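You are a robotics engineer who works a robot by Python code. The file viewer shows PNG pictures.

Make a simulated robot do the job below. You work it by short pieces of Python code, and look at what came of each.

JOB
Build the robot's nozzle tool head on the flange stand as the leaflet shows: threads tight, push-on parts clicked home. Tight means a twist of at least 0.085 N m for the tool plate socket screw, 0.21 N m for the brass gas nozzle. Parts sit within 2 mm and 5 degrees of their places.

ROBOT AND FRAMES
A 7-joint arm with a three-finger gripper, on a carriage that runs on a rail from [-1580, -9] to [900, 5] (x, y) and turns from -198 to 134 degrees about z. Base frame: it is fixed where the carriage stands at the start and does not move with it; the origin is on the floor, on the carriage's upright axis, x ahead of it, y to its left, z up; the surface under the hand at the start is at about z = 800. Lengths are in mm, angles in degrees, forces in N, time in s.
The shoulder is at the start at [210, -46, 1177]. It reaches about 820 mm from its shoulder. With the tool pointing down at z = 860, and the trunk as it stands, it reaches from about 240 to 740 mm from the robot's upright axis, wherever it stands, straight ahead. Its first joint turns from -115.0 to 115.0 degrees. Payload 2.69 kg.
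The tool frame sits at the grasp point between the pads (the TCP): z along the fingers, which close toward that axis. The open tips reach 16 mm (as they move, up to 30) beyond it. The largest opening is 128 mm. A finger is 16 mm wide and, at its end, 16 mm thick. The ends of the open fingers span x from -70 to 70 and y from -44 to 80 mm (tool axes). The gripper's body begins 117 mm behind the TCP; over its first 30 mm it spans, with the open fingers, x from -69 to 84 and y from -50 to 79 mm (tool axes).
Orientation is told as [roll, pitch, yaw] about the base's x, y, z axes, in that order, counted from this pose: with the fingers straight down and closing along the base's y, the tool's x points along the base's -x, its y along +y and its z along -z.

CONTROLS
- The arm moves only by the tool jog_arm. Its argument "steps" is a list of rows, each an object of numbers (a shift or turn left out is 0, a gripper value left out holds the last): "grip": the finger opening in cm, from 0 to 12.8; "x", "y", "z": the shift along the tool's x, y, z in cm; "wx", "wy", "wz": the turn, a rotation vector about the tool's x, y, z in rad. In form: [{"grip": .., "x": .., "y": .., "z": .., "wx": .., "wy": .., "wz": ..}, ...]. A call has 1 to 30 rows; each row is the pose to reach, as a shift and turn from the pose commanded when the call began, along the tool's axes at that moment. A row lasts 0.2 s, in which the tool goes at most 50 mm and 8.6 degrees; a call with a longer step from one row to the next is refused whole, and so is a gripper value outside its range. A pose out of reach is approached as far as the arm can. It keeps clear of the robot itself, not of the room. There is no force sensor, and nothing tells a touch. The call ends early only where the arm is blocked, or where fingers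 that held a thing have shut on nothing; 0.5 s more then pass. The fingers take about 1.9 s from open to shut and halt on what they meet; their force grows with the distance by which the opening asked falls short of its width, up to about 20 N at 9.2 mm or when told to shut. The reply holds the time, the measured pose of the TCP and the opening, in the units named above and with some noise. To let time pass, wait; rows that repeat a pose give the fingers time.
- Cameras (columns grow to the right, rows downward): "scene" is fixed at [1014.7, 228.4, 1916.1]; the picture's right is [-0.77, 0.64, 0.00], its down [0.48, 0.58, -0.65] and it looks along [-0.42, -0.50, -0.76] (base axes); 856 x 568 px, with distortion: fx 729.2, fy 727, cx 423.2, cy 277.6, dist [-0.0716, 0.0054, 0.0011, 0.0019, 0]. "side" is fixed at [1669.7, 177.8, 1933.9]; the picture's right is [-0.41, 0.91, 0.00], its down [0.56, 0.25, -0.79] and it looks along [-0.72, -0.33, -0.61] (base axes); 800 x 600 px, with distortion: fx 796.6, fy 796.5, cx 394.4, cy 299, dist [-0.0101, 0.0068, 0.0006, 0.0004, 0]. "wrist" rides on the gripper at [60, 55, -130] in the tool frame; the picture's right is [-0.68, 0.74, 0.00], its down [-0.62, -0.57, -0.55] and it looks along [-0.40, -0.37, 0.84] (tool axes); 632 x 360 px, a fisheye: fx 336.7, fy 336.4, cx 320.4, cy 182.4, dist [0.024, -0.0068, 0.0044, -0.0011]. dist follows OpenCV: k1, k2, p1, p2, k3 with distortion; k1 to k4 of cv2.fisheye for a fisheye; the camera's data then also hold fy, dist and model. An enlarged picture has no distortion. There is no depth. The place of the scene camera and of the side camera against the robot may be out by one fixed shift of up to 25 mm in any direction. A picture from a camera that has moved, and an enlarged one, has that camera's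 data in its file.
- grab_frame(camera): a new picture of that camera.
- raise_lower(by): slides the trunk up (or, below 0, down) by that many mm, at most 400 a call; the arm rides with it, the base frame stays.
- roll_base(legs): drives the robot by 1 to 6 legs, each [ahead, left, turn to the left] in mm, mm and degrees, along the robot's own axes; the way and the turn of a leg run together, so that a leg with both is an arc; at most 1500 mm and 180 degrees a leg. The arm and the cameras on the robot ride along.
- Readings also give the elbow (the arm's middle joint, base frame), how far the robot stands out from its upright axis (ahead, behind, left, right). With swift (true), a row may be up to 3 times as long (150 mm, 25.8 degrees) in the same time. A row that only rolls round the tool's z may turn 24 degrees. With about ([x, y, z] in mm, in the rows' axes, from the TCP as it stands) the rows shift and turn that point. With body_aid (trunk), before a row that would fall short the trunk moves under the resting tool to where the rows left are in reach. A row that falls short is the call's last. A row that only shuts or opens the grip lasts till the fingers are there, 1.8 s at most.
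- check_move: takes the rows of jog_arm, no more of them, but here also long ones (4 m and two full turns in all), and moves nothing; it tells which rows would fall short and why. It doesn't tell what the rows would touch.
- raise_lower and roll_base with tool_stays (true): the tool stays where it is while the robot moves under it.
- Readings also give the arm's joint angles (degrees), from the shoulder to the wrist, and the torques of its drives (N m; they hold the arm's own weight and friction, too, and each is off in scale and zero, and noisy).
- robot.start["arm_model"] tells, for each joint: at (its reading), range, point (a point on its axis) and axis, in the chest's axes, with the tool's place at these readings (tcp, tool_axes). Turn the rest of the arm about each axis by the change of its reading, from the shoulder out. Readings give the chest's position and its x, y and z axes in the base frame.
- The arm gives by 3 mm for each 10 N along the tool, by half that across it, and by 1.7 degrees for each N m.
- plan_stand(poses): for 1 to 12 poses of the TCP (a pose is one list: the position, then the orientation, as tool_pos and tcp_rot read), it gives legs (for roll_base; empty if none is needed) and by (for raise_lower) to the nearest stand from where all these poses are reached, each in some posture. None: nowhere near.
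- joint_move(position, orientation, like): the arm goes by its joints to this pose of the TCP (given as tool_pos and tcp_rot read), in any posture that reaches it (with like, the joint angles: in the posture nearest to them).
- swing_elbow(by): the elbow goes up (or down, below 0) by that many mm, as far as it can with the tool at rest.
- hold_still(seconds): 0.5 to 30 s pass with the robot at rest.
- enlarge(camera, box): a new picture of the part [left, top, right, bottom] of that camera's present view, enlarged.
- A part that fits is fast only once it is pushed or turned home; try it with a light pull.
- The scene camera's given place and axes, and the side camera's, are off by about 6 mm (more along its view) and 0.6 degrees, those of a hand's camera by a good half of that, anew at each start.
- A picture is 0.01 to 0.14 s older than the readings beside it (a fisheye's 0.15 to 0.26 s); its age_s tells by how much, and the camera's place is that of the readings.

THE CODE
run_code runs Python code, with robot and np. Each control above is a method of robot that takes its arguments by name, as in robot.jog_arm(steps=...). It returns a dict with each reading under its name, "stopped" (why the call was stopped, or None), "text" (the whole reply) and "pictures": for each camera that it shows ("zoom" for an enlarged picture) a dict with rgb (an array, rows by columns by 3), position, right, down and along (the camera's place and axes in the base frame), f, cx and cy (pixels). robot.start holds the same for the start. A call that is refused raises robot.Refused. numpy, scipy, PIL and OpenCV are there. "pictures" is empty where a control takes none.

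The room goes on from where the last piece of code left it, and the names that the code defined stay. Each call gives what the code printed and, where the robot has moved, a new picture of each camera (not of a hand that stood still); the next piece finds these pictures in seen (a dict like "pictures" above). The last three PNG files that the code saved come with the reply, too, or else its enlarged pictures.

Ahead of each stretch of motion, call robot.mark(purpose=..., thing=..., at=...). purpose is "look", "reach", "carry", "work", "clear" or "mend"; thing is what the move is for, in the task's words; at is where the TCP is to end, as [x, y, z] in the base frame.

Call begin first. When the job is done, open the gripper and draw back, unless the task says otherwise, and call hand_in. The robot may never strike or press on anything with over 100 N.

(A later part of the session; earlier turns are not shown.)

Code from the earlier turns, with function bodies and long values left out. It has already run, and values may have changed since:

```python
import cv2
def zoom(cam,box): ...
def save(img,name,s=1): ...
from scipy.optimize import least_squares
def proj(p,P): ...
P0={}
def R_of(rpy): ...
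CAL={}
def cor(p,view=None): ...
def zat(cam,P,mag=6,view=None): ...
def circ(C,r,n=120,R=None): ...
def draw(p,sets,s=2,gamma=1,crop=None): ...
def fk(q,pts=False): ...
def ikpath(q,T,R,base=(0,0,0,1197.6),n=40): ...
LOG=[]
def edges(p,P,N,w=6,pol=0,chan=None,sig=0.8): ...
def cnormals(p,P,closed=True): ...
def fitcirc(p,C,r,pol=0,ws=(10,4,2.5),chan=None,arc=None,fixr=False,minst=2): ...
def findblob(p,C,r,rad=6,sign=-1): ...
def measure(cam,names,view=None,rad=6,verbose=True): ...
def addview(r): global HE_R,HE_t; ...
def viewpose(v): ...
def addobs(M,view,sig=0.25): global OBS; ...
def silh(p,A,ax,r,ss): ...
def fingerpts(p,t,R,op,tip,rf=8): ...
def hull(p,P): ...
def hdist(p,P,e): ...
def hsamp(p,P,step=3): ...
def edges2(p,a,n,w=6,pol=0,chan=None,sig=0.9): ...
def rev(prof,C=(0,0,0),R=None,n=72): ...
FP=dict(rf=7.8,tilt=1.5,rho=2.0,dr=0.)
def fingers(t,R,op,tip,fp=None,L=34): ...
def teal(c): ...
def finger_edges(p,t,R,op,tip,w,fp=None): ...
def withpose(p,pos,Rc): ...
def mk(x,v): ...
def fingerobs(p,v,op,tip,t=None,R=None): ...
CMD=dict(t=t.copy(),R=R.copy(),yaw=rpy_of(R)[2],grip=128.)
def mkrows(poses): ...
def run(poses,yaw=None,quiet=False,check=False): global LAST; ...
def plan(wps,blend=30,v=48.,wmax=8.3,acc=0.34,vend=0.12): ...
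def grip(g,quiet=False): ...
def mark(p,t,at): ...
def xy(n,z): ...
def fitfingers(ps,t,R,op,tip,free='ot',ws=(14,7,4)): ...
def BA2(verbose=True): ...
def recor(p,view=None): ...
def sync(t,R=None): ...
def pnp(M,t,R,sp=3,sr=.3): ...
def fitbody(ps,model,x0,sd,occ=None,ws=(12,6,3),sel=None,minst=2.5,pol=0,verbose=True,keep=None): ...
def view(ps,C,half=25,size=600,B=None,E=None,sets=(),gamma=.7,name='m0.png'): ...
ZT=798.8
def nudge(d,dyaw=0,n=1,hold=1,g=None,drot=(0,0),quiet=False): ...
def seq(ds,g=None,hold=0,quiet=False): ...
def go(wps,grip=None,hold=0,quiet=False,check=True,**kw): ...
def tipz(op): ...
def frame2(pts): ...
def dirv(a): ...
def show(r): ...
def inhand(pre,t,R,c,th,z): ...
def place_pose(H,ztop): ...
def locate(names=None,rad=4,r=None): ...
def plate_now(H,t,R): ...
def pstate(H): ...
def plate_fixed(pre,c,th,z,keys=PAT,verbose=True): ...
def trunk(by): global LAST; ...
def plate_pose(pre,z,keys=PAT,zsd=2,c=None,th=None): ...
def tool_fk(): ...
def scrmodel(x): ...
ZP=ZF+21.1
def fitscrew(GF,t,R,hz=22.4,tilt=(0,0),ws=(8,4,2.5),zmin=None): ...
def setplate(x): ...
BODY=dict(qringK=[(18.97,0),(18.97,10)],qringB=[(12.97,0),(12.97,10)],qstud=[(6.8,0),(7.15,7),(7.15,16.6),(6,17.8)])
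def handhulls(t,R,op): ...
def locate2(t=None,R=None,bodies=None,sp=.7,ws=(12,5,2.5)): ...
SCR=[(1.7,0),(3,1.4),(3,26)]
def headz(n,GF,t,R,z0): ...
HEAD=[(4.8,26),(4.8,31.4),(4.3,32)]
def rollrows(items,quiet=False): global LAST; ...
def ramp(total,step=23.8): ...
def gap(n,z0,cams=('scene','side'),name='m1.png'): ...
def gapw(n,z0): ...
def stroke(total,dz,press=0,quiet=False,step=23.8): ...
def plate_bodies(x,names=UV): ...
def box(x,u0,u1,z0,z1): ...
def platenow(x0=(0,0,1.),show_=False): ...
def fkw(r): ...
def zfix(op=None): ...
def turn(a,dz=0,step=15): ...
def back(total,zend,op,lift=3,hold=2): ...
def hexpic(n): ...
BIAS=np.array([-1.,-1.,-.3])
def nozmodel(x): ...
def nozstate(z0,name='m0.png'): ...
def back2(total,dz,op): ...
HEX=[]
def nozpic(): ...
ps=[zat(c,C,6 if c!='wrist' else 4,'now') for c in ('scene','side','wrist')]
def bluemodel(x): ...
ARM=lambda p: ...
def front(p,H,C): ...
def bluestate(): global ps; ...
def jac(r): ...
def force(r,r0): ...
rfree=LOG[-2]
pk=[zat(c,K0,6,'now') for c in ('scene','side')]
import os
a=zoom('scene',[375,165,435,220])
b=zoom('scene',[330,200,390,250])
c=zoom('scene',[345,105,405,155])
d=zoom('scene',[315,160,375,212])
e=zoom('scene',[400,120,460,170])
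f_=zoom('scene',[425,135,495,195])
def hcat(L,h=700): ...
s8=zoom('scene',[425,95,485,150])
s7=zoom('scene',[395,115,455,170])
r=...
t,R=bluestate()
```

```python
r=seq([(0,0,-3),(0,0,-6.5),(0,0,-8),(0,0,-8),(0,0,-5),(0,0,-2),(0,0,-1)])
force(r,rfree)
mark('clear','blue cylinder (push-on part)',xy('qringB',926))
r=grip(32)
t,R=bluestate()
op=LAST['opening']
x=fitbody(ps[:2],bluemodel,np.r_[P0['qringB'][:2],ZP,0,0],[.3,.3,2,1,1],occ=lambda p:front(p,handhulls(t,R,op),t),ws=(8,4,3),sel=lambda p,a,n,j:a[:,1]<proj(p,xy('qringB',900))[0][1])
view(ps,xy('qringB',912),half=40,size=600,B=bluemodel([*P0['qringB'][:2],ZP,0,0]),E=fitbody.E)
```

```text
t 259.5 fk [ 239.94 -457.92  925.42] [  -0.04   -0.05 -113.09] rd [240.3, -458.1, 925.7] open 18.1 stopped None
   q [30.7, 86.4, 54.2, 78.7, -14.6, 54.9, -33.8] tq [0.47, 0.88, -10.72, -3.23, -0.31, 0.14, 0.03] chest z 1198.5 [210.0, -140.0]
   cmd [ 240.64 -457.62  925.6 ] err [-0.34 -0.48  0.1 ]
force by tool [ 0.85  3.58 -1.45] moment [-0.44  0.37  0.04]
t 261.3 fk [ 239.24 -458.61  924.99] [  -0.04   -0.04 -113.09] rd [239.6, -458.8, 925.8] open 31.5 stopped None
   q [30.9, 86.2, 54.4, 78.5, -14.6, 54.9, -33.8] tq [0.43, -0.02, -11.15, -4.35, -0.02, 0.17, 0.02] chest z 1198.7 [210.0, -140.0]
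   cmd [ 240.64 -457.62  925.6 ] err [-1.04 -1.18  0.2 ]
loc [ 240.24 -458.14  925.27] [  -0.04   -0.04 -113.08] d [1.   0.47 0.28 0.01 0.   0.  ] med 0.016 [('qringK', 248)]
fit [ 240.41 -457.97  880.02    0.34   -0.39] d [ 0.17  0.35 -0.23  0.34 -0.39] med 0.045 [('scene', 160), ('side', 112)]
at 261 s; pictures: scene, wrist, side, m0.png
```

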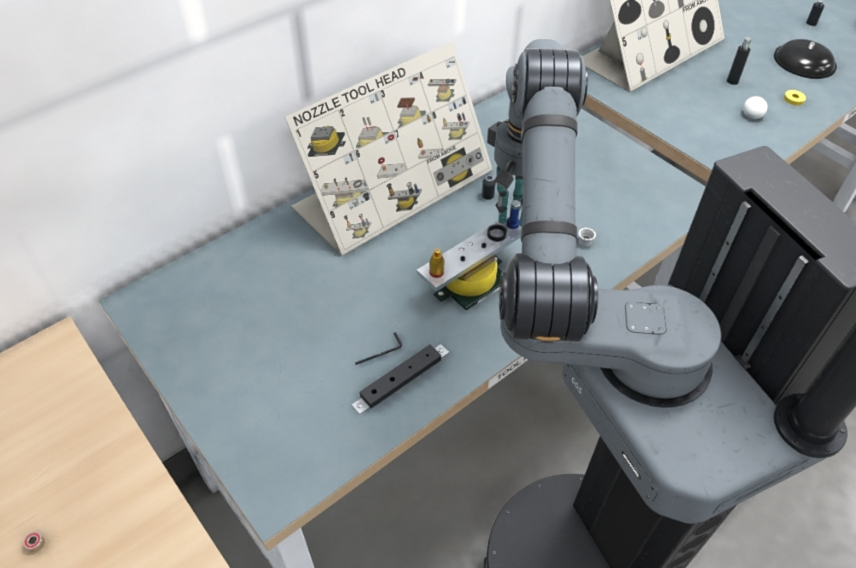

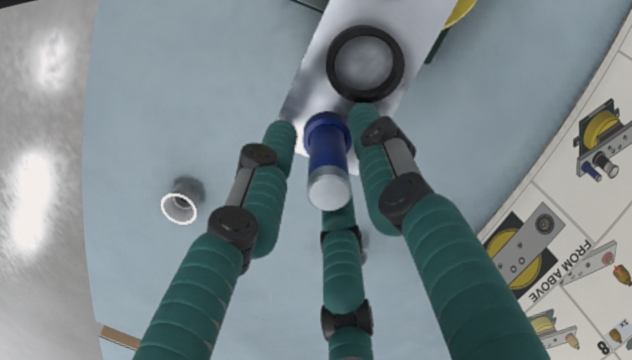

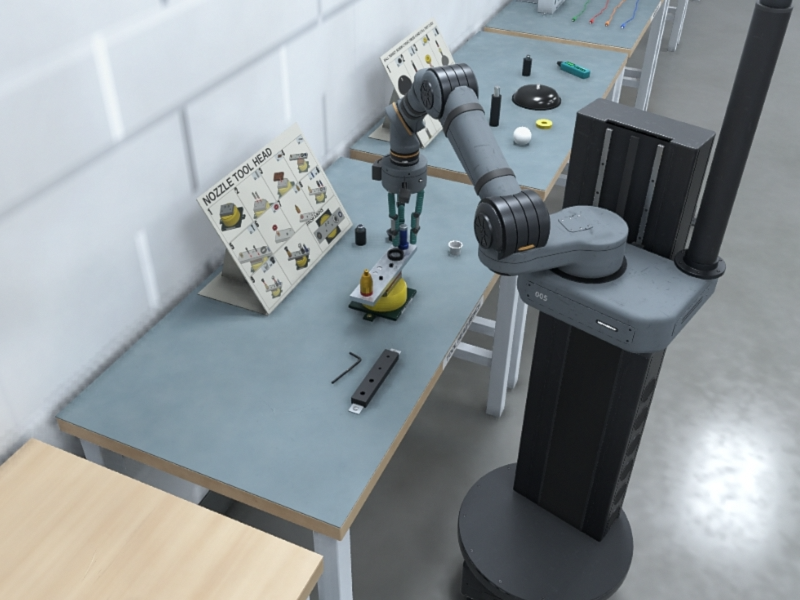

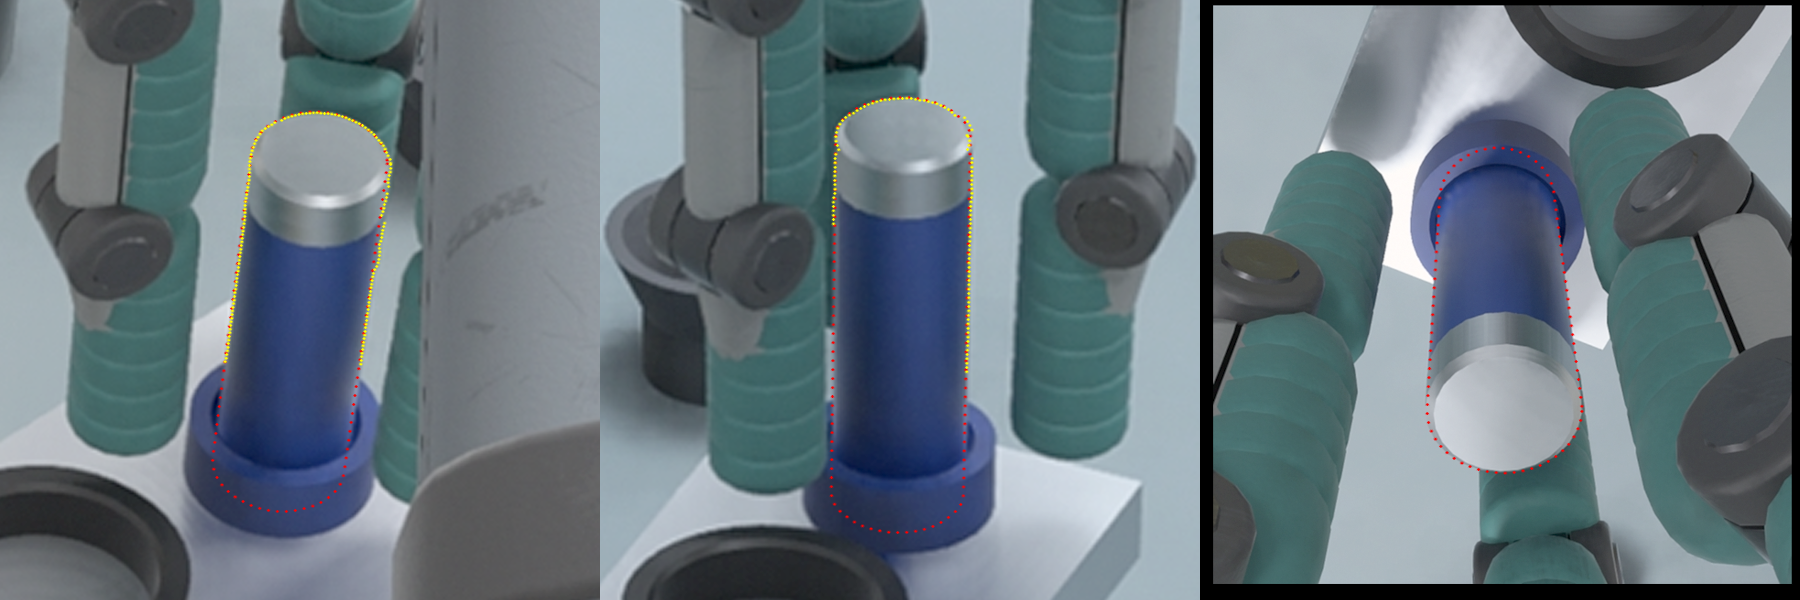

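```python
print(HEAD,SCR)
def topview(p,C,half,s=20,z=None):
    g=np.arange(-half,half,1/s); X,Y=np.meshgrid(g,-g); Pw=np.c_[X.ravel()+C[0],Y.ravel()+C[1],np.full(X.size,C[2])]
    uv=proj(p,Pw).astype(np.float32).reshape(len(g),len(g),2)
    return cv2.remap(p['rgb'],uv[...,0],uv[...,1],cv2.INTER_CUBIC)
save(np.hstack([topview(p,[575,-440,ZT+5],60,7) for p in pk]),'m0.png')
ims=[]; PS={}
for n in ('qS1','qS2'):
    C=xy(n,ZP+6); PS[n]=[zat(c,C,12,'now') for c in ('scene','side')]
    ims+=[topview(p,C,6,38) for p in PS[n]]
save((255*(np.hstack(ims)/255)**.45),'m1.png')
```

```text
[(4.8, 26), (4.8, 31.4), (4.3, 32)] [(1.7, 0), (3, 1.4), (3, 26)]
at 261 s; pictures: m0.png, m1.png
```

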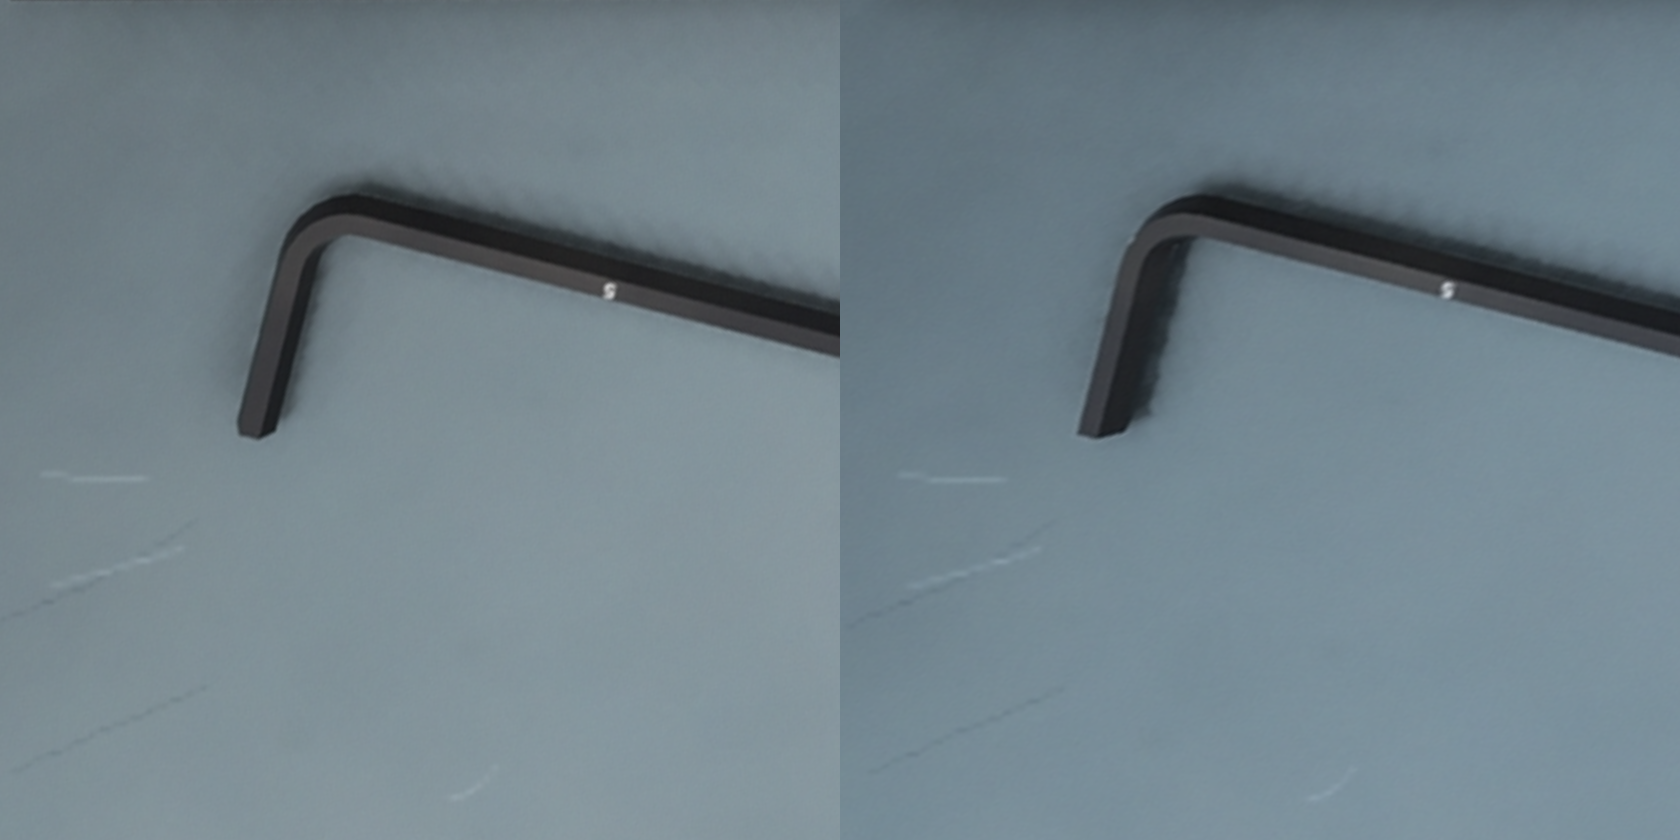

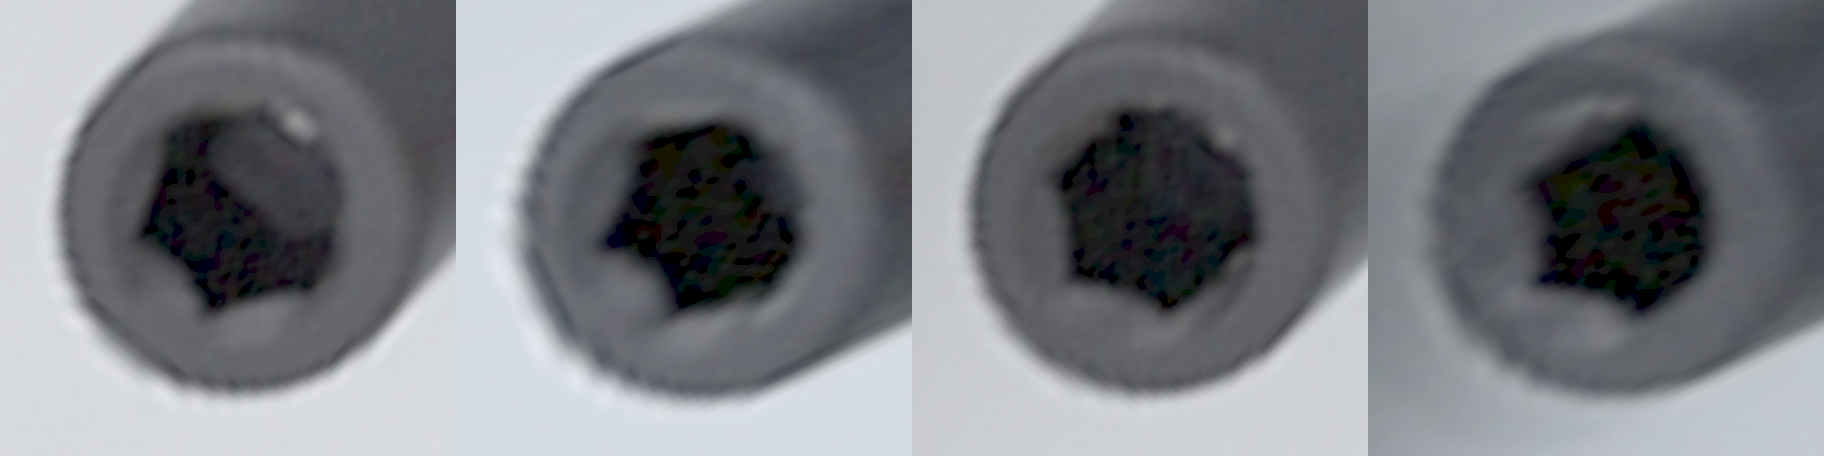

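```python
print(FP)
save(np.hstack(HEX),'m0.png')
G0=[cv2.cvtColor(h,cv2.COLOR_RGB2GRAY).astype(float) for h in HEX]
save(np.hstack([np.clip(128+3*(g-g.mean()-G0[1]+G0[1].mean()),0,255) for g in G0]),'m1.png')
```

```text
{'rf': 7.9, 'tilt': 1.55, 'rho': 1.8, 'dr': 0.0}
at 261 s; pictures: m0.png, m1.png
```

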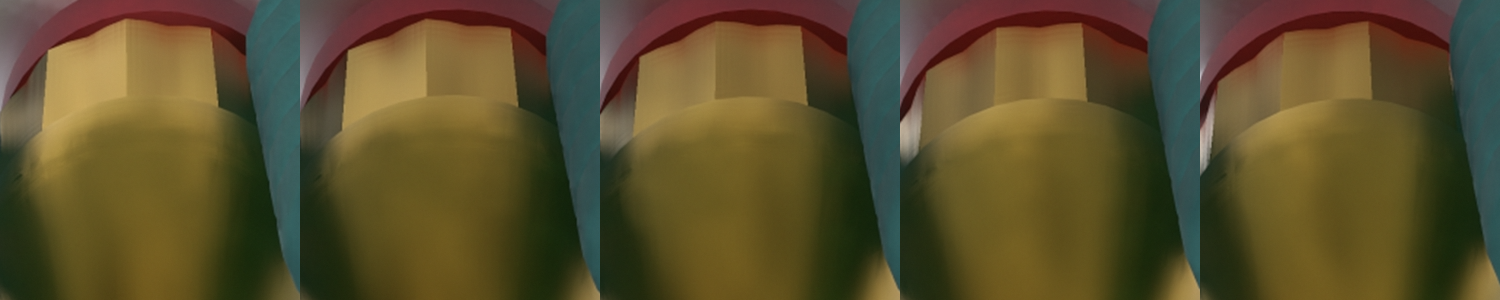

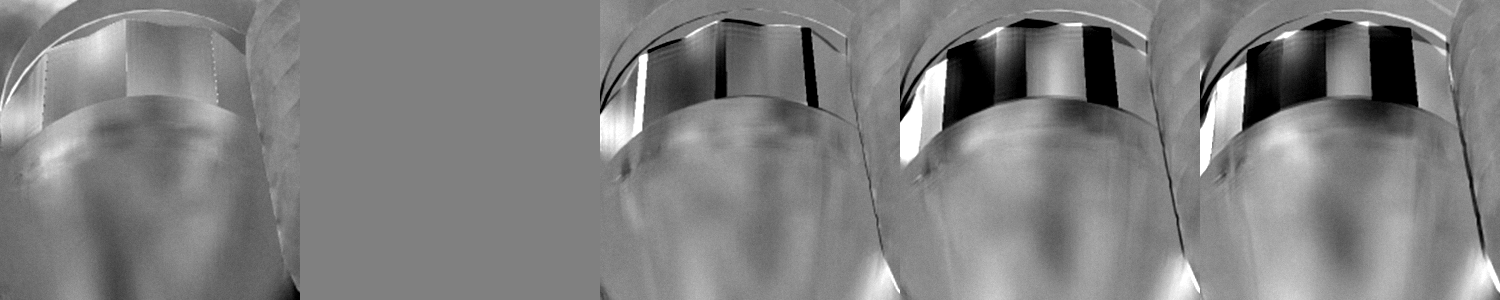

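```python
print(BODY)
BODYB=BODY.pop('qringB')
def hexang(n,pics=None,show_=False,a0=None):
    C=xy(n,ZP+5.6); out=[]
    for p in pics or [zat(c,C,12,'now') for c in ('scene','side')]:
        im=topview(p,C,4.2,20).astype(float).mean(2); g=np.arange(-4.2,4.2,1/20); X,Y=np.meshgrid(g,-g)
        def res(x):
            d=np.max([(X-x[0])*np.cos(np.radians(x[2]+30+60*k))+(Y-x[1])*np.sin(np.radians(x[2]+30+60*k)) for k in range(6)],0)-x[3]
            return ((x[4]+(x[5]-x[4])/(1+np.exp(-d/.1)))-im)[np.hypot(X-.3,Y-.3)<3.7]
        best=min([least_squares(res,[.3,.3,a,2.5,8,40],loss='soft_l1',f_scale=5) for a in ((0,20,40) if a0 is None else (a0,))],key=lambda s:s.cost)
        out.append(best.x); print(n,p['cam'],'centre',best.x[:2]+C[:2],'corner at %.1f'%(best.x[2]%60),'AF %.2f'%(2*best.x[3]))
    return out
for n in PS: hexang(n,PS[n])
tgt=xy('qS2',909.6)-BIAS
mark('reach','tool plate socket screw',xy('qS2',909.6))
r=go([(xy(CMD['t'],985),-110,None),(xy((CMD['t']+tgt)/2,987),-85,None),(xy(tgt,975),-58,18),(xy(tgt,930),-50,None),(tgt,-50,None)],blend=[14,20,25,10],hold=3)
t,R=locate2(); print('off',t[:2]-P0['qS2'][:2],'tips',t[2]-27.5-ZP)
C=xy('qS2',ZP+6); ps=[zat(c,C,6,'now') for c in ('scene','side','wrist')]; view(ps,C,half=25)
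```

```text
{'qringK': [(18.97, 0), (18.97, 10)], 'qringB': [(12.97, 0), (12.97, 10)]}
qS1 scene centre [ 379.32 -449.69] corner at 15.4 AF 5.13
qS1 side centre [ 379.36 -449.82] corner at 12.1 AF 4.96
qS2 scene centre [ 325.32 -449.97] corner at 41.5 AF 5.15
qS2 side centre [ 325.39 -450.18] corner at 40.7 AF 4.85
t 264.4 fk [ 324.55 -448.5   910.5 ] [  0.14   0.1  -49.96] rd [326.8, -449.3, 911.2] open 17.7 stopped None
   q [21.9, 87.3, 50.2, 92.2, -11.5, 43.9, -85.8] tq [-0.13, 0.01, -10.22, -3.76, -0.09, 0.07, 0.03] chest z 1196.3 [260.0, -90.0]
   cmd [ 326.24 -449.28  909.9 ] err [ 0.56 -0.02  1.3 ]
loc [ 325.61 -448.36  910.  ] [  0.17   0.1  -49.95] d [ 1.06  0.14 -0.5   0.02 -0.03  0.01] med 0.023 [('qringK', 129), ('r1', 36)]
off [0.36 1.92] tips 2.2481306276639543
at 264 s; pictures: scene, wrist, side, m0.png
```

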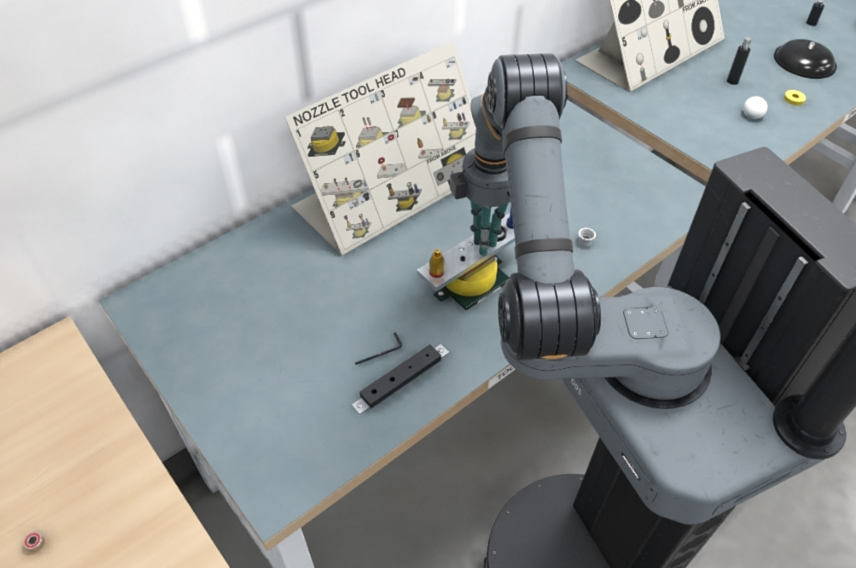

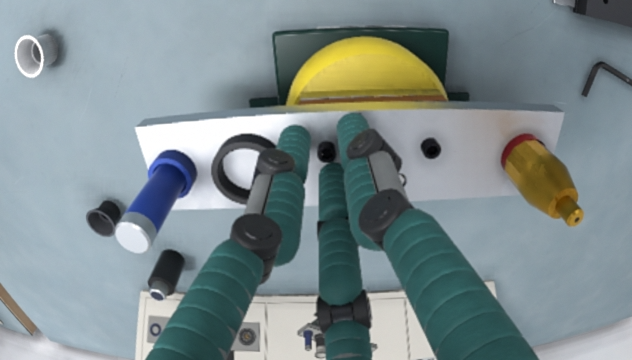

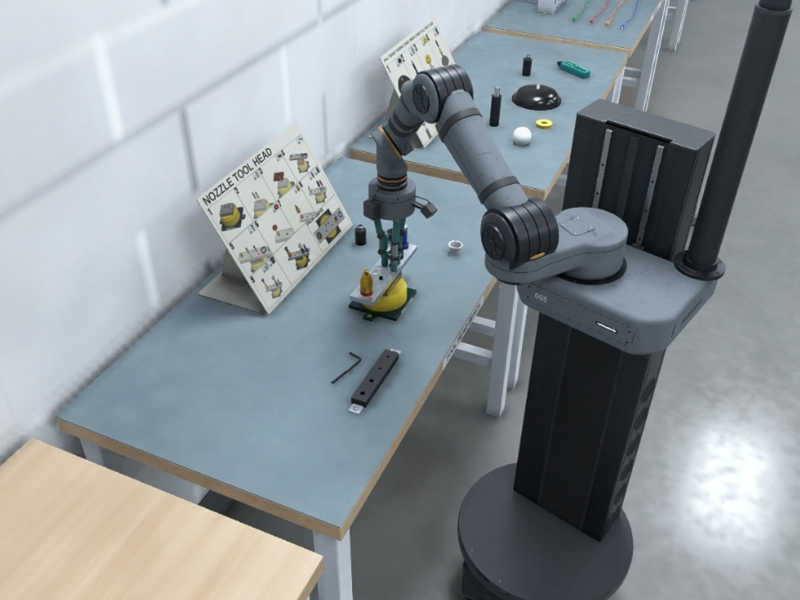

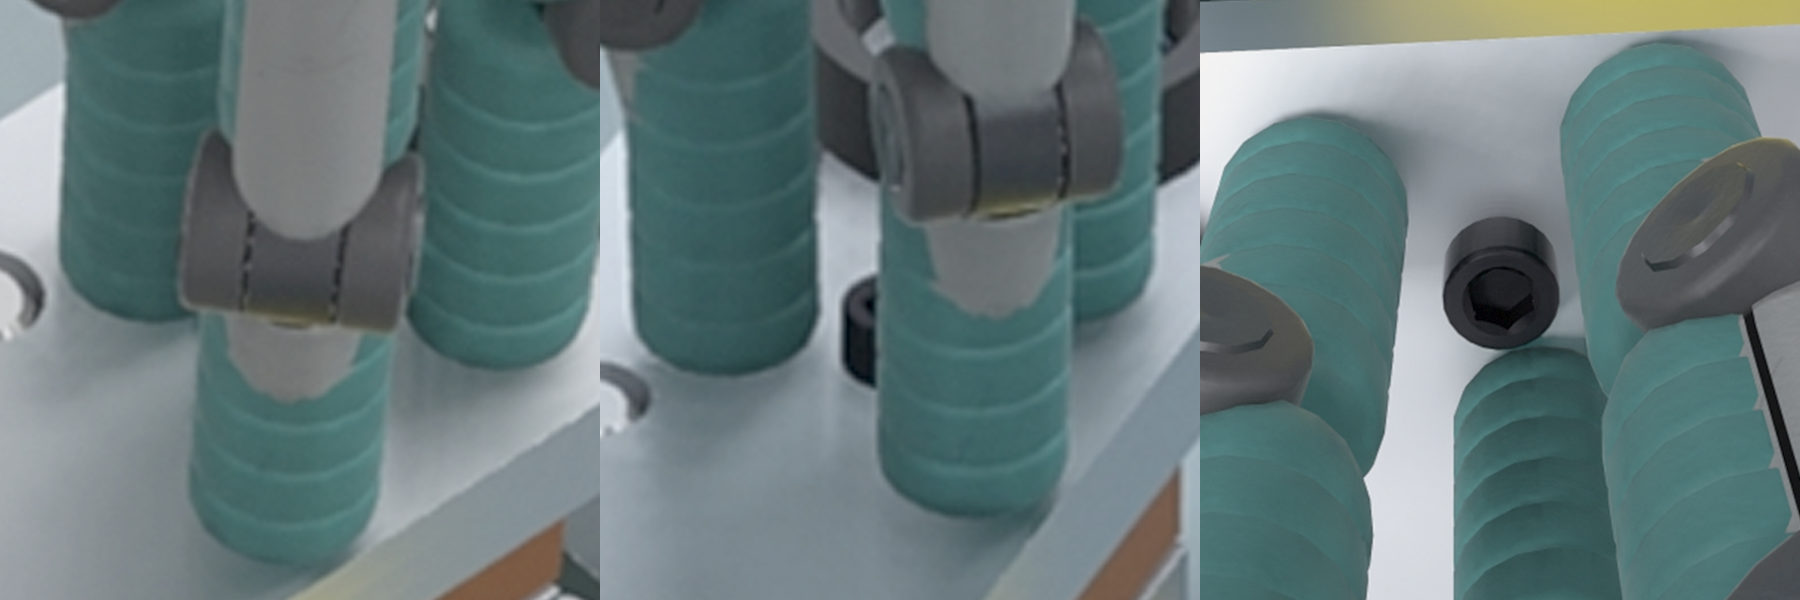

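```python
mark('work','tool plate socket screw',xy('qS2',909.4))
r=seq([(-.1,-1.1,-.4)],g=0)
TW=[]
def rec():
    p=zoom('wrist',[276,100,376,200]); TW.append((dict(LOG[-1]),p)); print(CMD['yaw'],LAST['tcp_rot'][2],'open',LAST['opening'],'tq',LAST['joint torques'],'z',LAST['tool_pos'][2])
rec()
for k in range(8):
    rollrows([(6,(0,0,0),None)],quiet=True); rec()
def grid(L,n=5,box=(166,466,166,466),g=.6):
    I=[(255*(p['rgb'][box[0]:box[1],box[2]:box[3]]/255)**g).astype(np.uint8) for p in L]
    while len(I)%n: I.append(I[0]*0)
    return np.vstack([np.hstack(I[i:i+n]) for i in range(0,len(I),n)])
save(grid([p for _,p in TW],box=(136,496,136,496)),'m0.png'); save(TW[-1][1],'m1.png')
```

```text
t 265.3 fk [ 324.58 -450.24  909.09] [  0.15   0.03 -49.99] rd [325.3, -451.9, 908.6] open 9.8 stopped None
   q [22.1, 87.0, 50.4, 91.9, -11.4, 44.0, -85.8] tq [0.01, 0.69, -10.78, -3.55, -0.19, 0.11, 0.0] chest z 1196.3 [260.0, -90.0]
   cmd [ 326.14 -450.38  909.5 ] err [-0.84 -1.52 -0.9 ]
-50.0 -50.0 open 9.8 tq [0.01, 0.69, -10.78, -3.55, -0.19, 0.11, 0.0] z 908.6
-56.0 -55.8 open 9.8 tq [-0.3, 0.29, -10.74, -3.69, -0.01, 0.12, 0.08] z 908.6
-62.0 -61.8 open 9.6 tq [-0.24, 0.44, -10.55, -3.85, 0.02, 0.15, 0.1] z 908.6
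-68.0 -67.8 open 9.6 tq [0.36, 0.32, -11.12, -4.52, -0.11, -0.19, 0.04] z 908.6
-74.0 -74.1 open 8.6 tq [-0.04, -0.75, -11.33, -5.33, 0.4, -0.39, 0.07] z 908.6
-80.0 -80.0 open 8.6 tq [-0.64, 0.05, -11.54, -5.03, 0.53, -0.58, 0.12] z 908.7
-86.0 -86.1 open 8.6 tq [-0.91, -0.85, -10.7, -3.92, 0.76, -0.16, 0.02] z 908.6
-92.0 -92.1 open 9.7 tq [-0.83, -0.96, -10.61, -4.28, 0.46, 0.2, 0.07] z 908.6
-98.0 -97.9 open 9.7 tq [-1.22, -0.54, -10.88, -4.06, 0.75, 0.26, 0.15] z 908.6
at 270 s; pictures: scene, wrist, side, m0.png, m1.png
```

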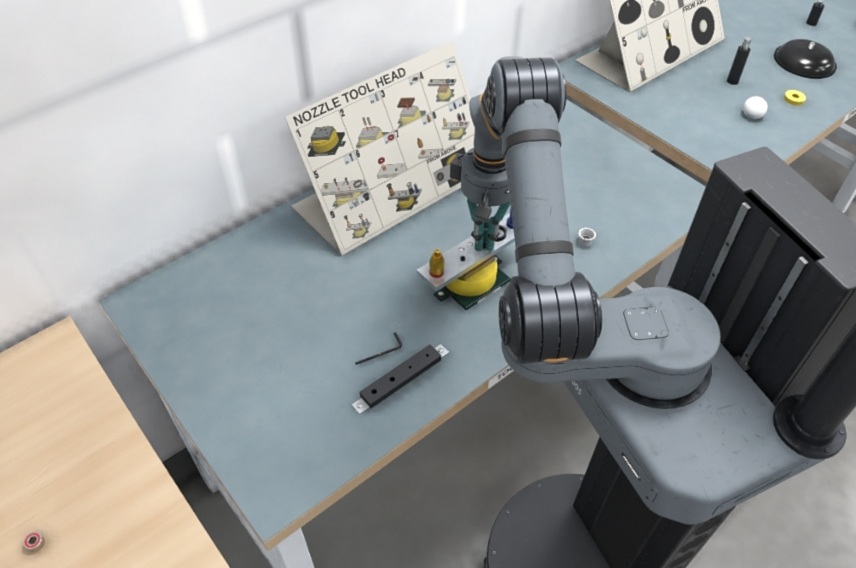

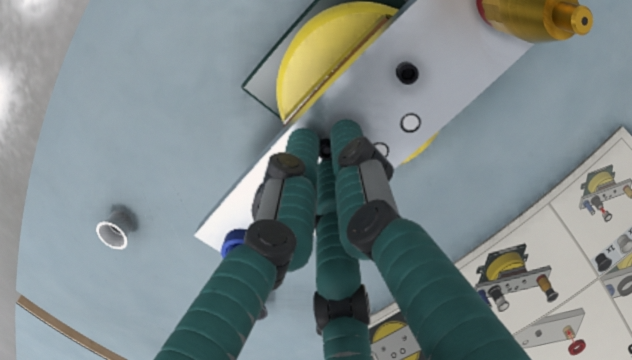

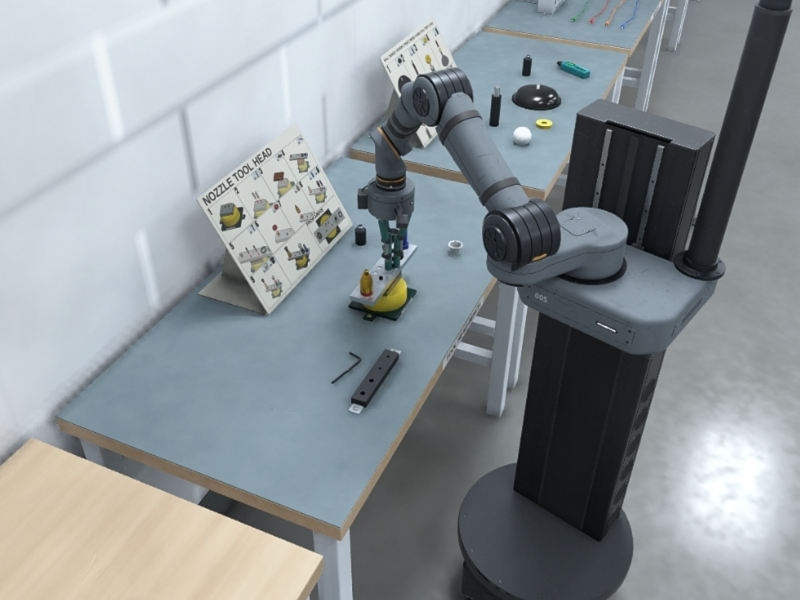

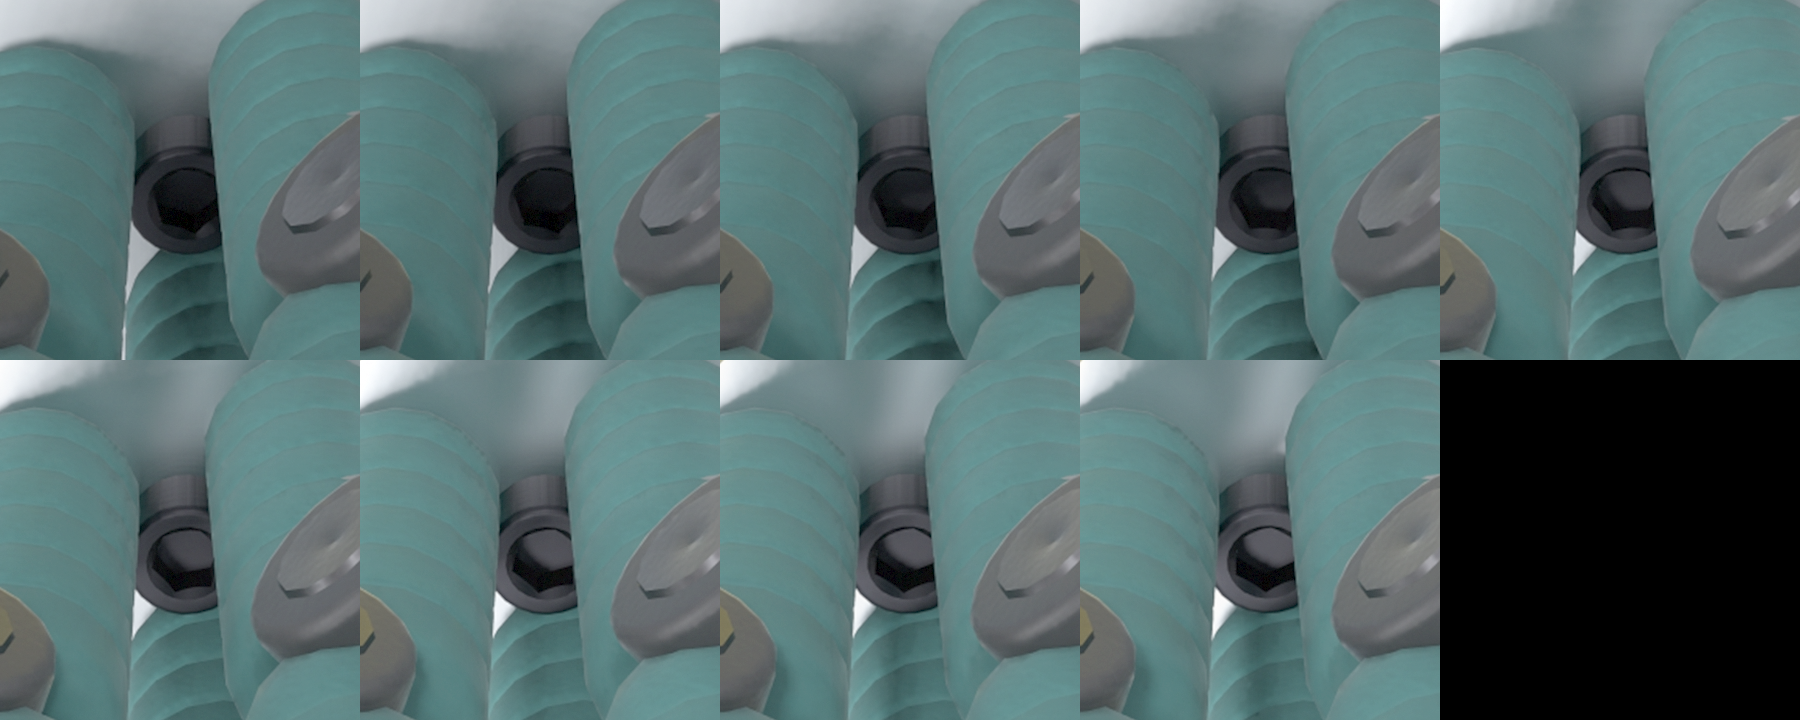

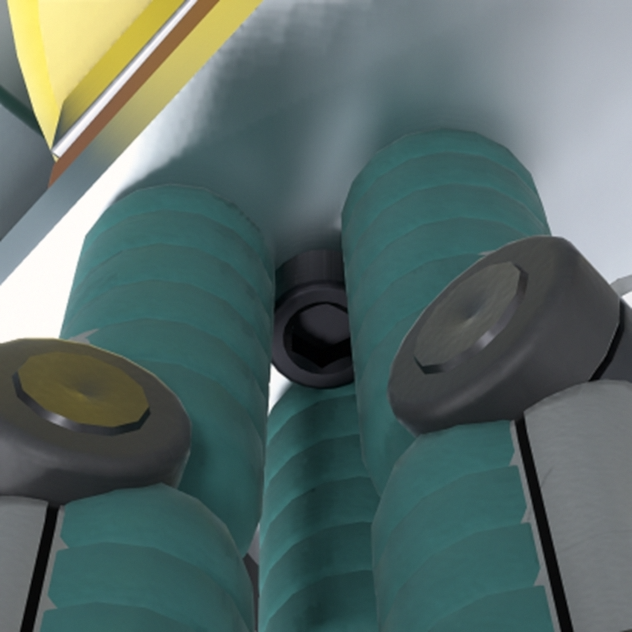

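```python
def spread(p):
    im=p['rgb'].astype(float); gch=(im[...,1]-im[...,0])
    a=im[...,1][268:280].mean(0)
    def edge(lo,hi):
        s=a[lo:hi]; m=(s[:3].mean()+s[-3:].mean())/2; i=np.where(np.diff(np.sign(s-m)))[0][0]; return lo+i+(m-s[i])/(s[i+1]-s[i])
    return edge(335,360)-edge(260,285)
for k in range(6):
    rollrows([(4,(0,0,0),None)],quiet=True); rec()
print(np.round([spread(p) for _,p in TW],1))
save(grid([p for _,p in TW[5:]],box=(136,496,136,496)),'m0.png')
```

```text
-102.0 -102.0 open 9.7 tq [-1.1, -1.07, -10.08, -3.87, 0.67, 0.22, 0.11] z 908.6
-106.0 -105.6 open 9.7 tq [0.23, -0.53, -10.28, -4.4, 0.29, -0.09, 0.14] z 908.6
-110.0 -109.6 open 10.2 tq [-1.23, -0.36, -10.54, -3.78, 0.75, -0.04, 0.16] z 908.6
-114.0 -113.4 open 10.2 tq [-0.95, -0.65, -11.06, -3.97, 1.32, 0.25, 0.02] z 908.6
-118.0 -117.9 open 10.2 tq [-1.48, -0.97, -10.79, -4.0, 0.77, 0.19, 0.1] z 908.7
-122.0 -122.1 open 10.2 tq [-0.99, -0.76, -11.02, -4.24, 0.76, 0.17, 0.17] z 908.6
[77.7 73.  72.1 69.8 68.4 69.7 69.3 69.6 69.8 71.2 72.1 72.  72.9 74.7 74.4]
at 273 s; pictures: scene, wrist, side, m0.png
```

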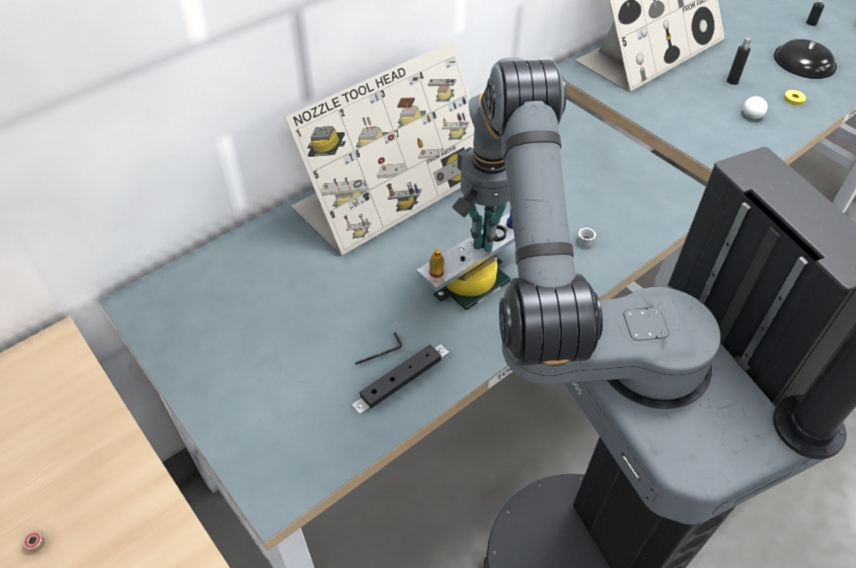

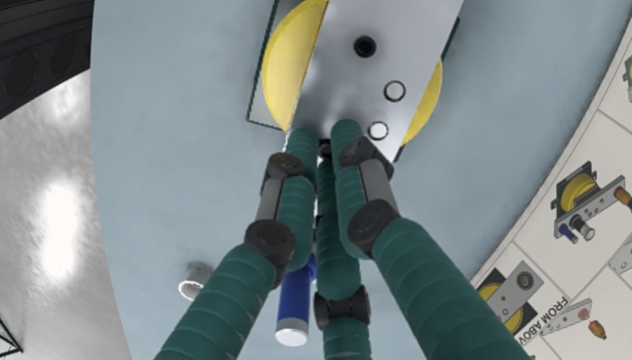

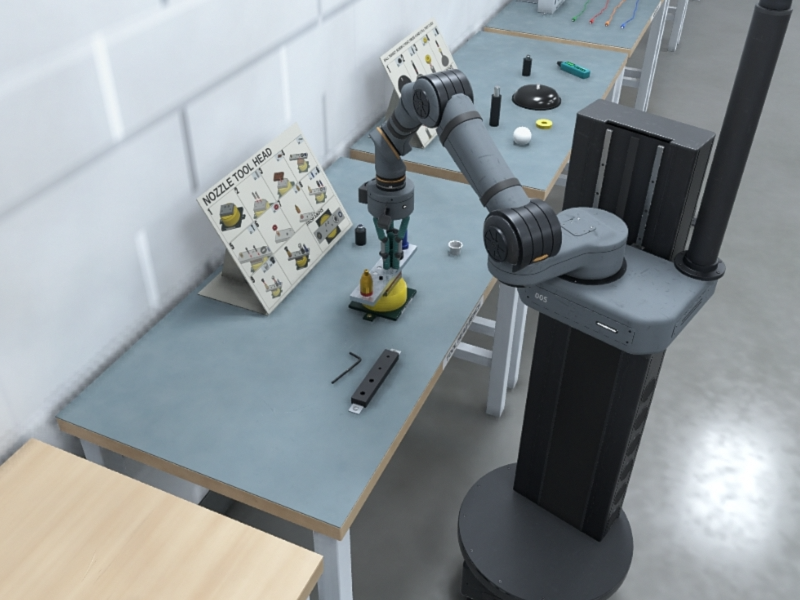

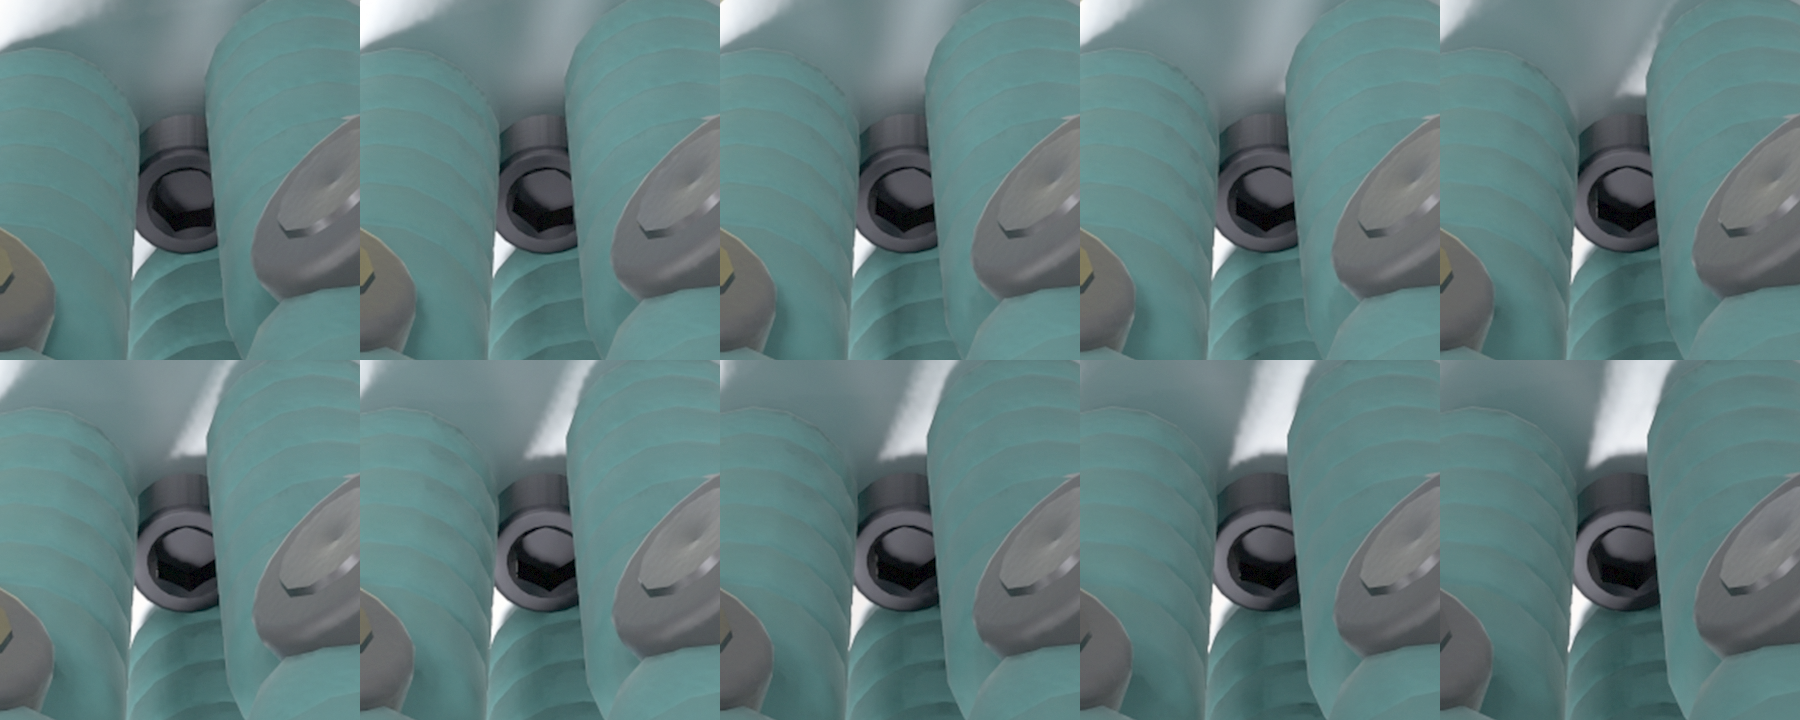

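```python
T7=[]
for k in range(6):
    h=robot.hold_still(seconds=0.5); T7.append(h['joint torques']); print(h['time'],h['joint torques'],h['opening'],h['tcp_rot'],h['joint angles'])
T7=np.array(T7); idle=[r['joint torques'][6] for i,r in enumerate(LOG[:107]) if r['opening']>12 and i not in (32,60,91,93,95,97,99,100,101,102,103)]
print('mean',T7.mean(0),'sd',T7.std(0,ddof=1),'idle',np.mean(idle),np.std(idle),len(idle))
rec_last=zoom('wrist',[276,100,376,200])
ims=[]
for r_,p in TW+[(TW[-1][0],rec_last)]:
    yaw=r_['tcp_rot'][2]; R=R_of([0,0,yaw]); t=xy('qS2',909.0)
    q=withpose(cor(p,'now'),t+R@CAL['he'][0],R@CAL['he'][1])
    ims.append((255*(topview(q,xy('qS2',ZP+5.6),5.5,20)/255)**.4).astype(np.uint8))
save(np.vstack([np.hstack(ims[:8]),np.hstack(ims[8:])]),'m0.png')
print([r_['joint angles'][6] for r_,p in TW]); print([round(fkw(r_)[1][2],2) for r_,p in TW])
```

```text
273.8 [-1.1, -1.09, -10.82, -4.27, 0.64, 0.06, 0.1] 10.2 [-0.3, 0.4, -122.2] [19.1, 89.7, 51.9, 88.5, -12.7, 46.5, -13.6]
274.3 [-1.26, -0.82, -11.27, -4.04, 0.65, 0.05, 0.12] 10.2 [-0.3, 0.4, -122.2] [19.1, 89.7, 51.9, 88.5, -12.7, 46.5, -13.6]
274.8 [-1.19, -0.51, -10.92, -4.05, 0.74, -0.04, 0.1] 10.2 [-0.3, 0.4, -122.2] [19.1, 89.7, 51.9, 88.5, -12.7, 46.5, -13.6]
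275.3 [-0.53, -0.86, -10.91, -4.35, 0.76, 0.08, 0.03] 10.2 [-0.3, 0.4, -122.2] [19.1, 89.7, 51.9, 88.5, -12.7, 46.5, -13.6]
275.8 [-0.63, -0.84, -10.97, -4.16, 0.68, 0.08, 0.07] 10.2 [-0.4, 0.4, -122.2] [19.1, 89.7, 51.9, 88.5, -12.7, 46.5, -13.6]
276.3 [-0.93, -0.82, -10.81, -4.27, 0.75, 0.11, 0.04] 10.2 [-0.4, 0.4, -122.1] [19.1, 89.7, 51.9, 88.5, -12.7, 46.5, -13.6]
mean [ -0.94  -0.82 -10.95  -4.19   0.7    0.06   0.08] sd [0.3  0.18 0.17 0.13 0.05 0.05 0.04] idle 0.03419354838709677 0.03343498202321664 62
[-85.8, -80.1, -74.3, -68.5, -61.8, -55.5, -49.9, -43.9, -37.9, -33.7, -30.2, -26.2, -22.3, -18.1, -13.9]
[np.float64(-49.99), np.float64(-55.9), np.float64(-61.74), np.float64(-67.77), np.float64(-74.16), np.float64(-80.09), np.float64(-86.11), np.float64(-92.05), np.float64(-97.79), np.float64(-102.07), np.float64(-105.58), np.float64(-109.57), np.float64(-113.32), np.float64(-118.04), np.float64(-121.92)]
at 276 s; pictures: scene, wrist, side, m0.png
```

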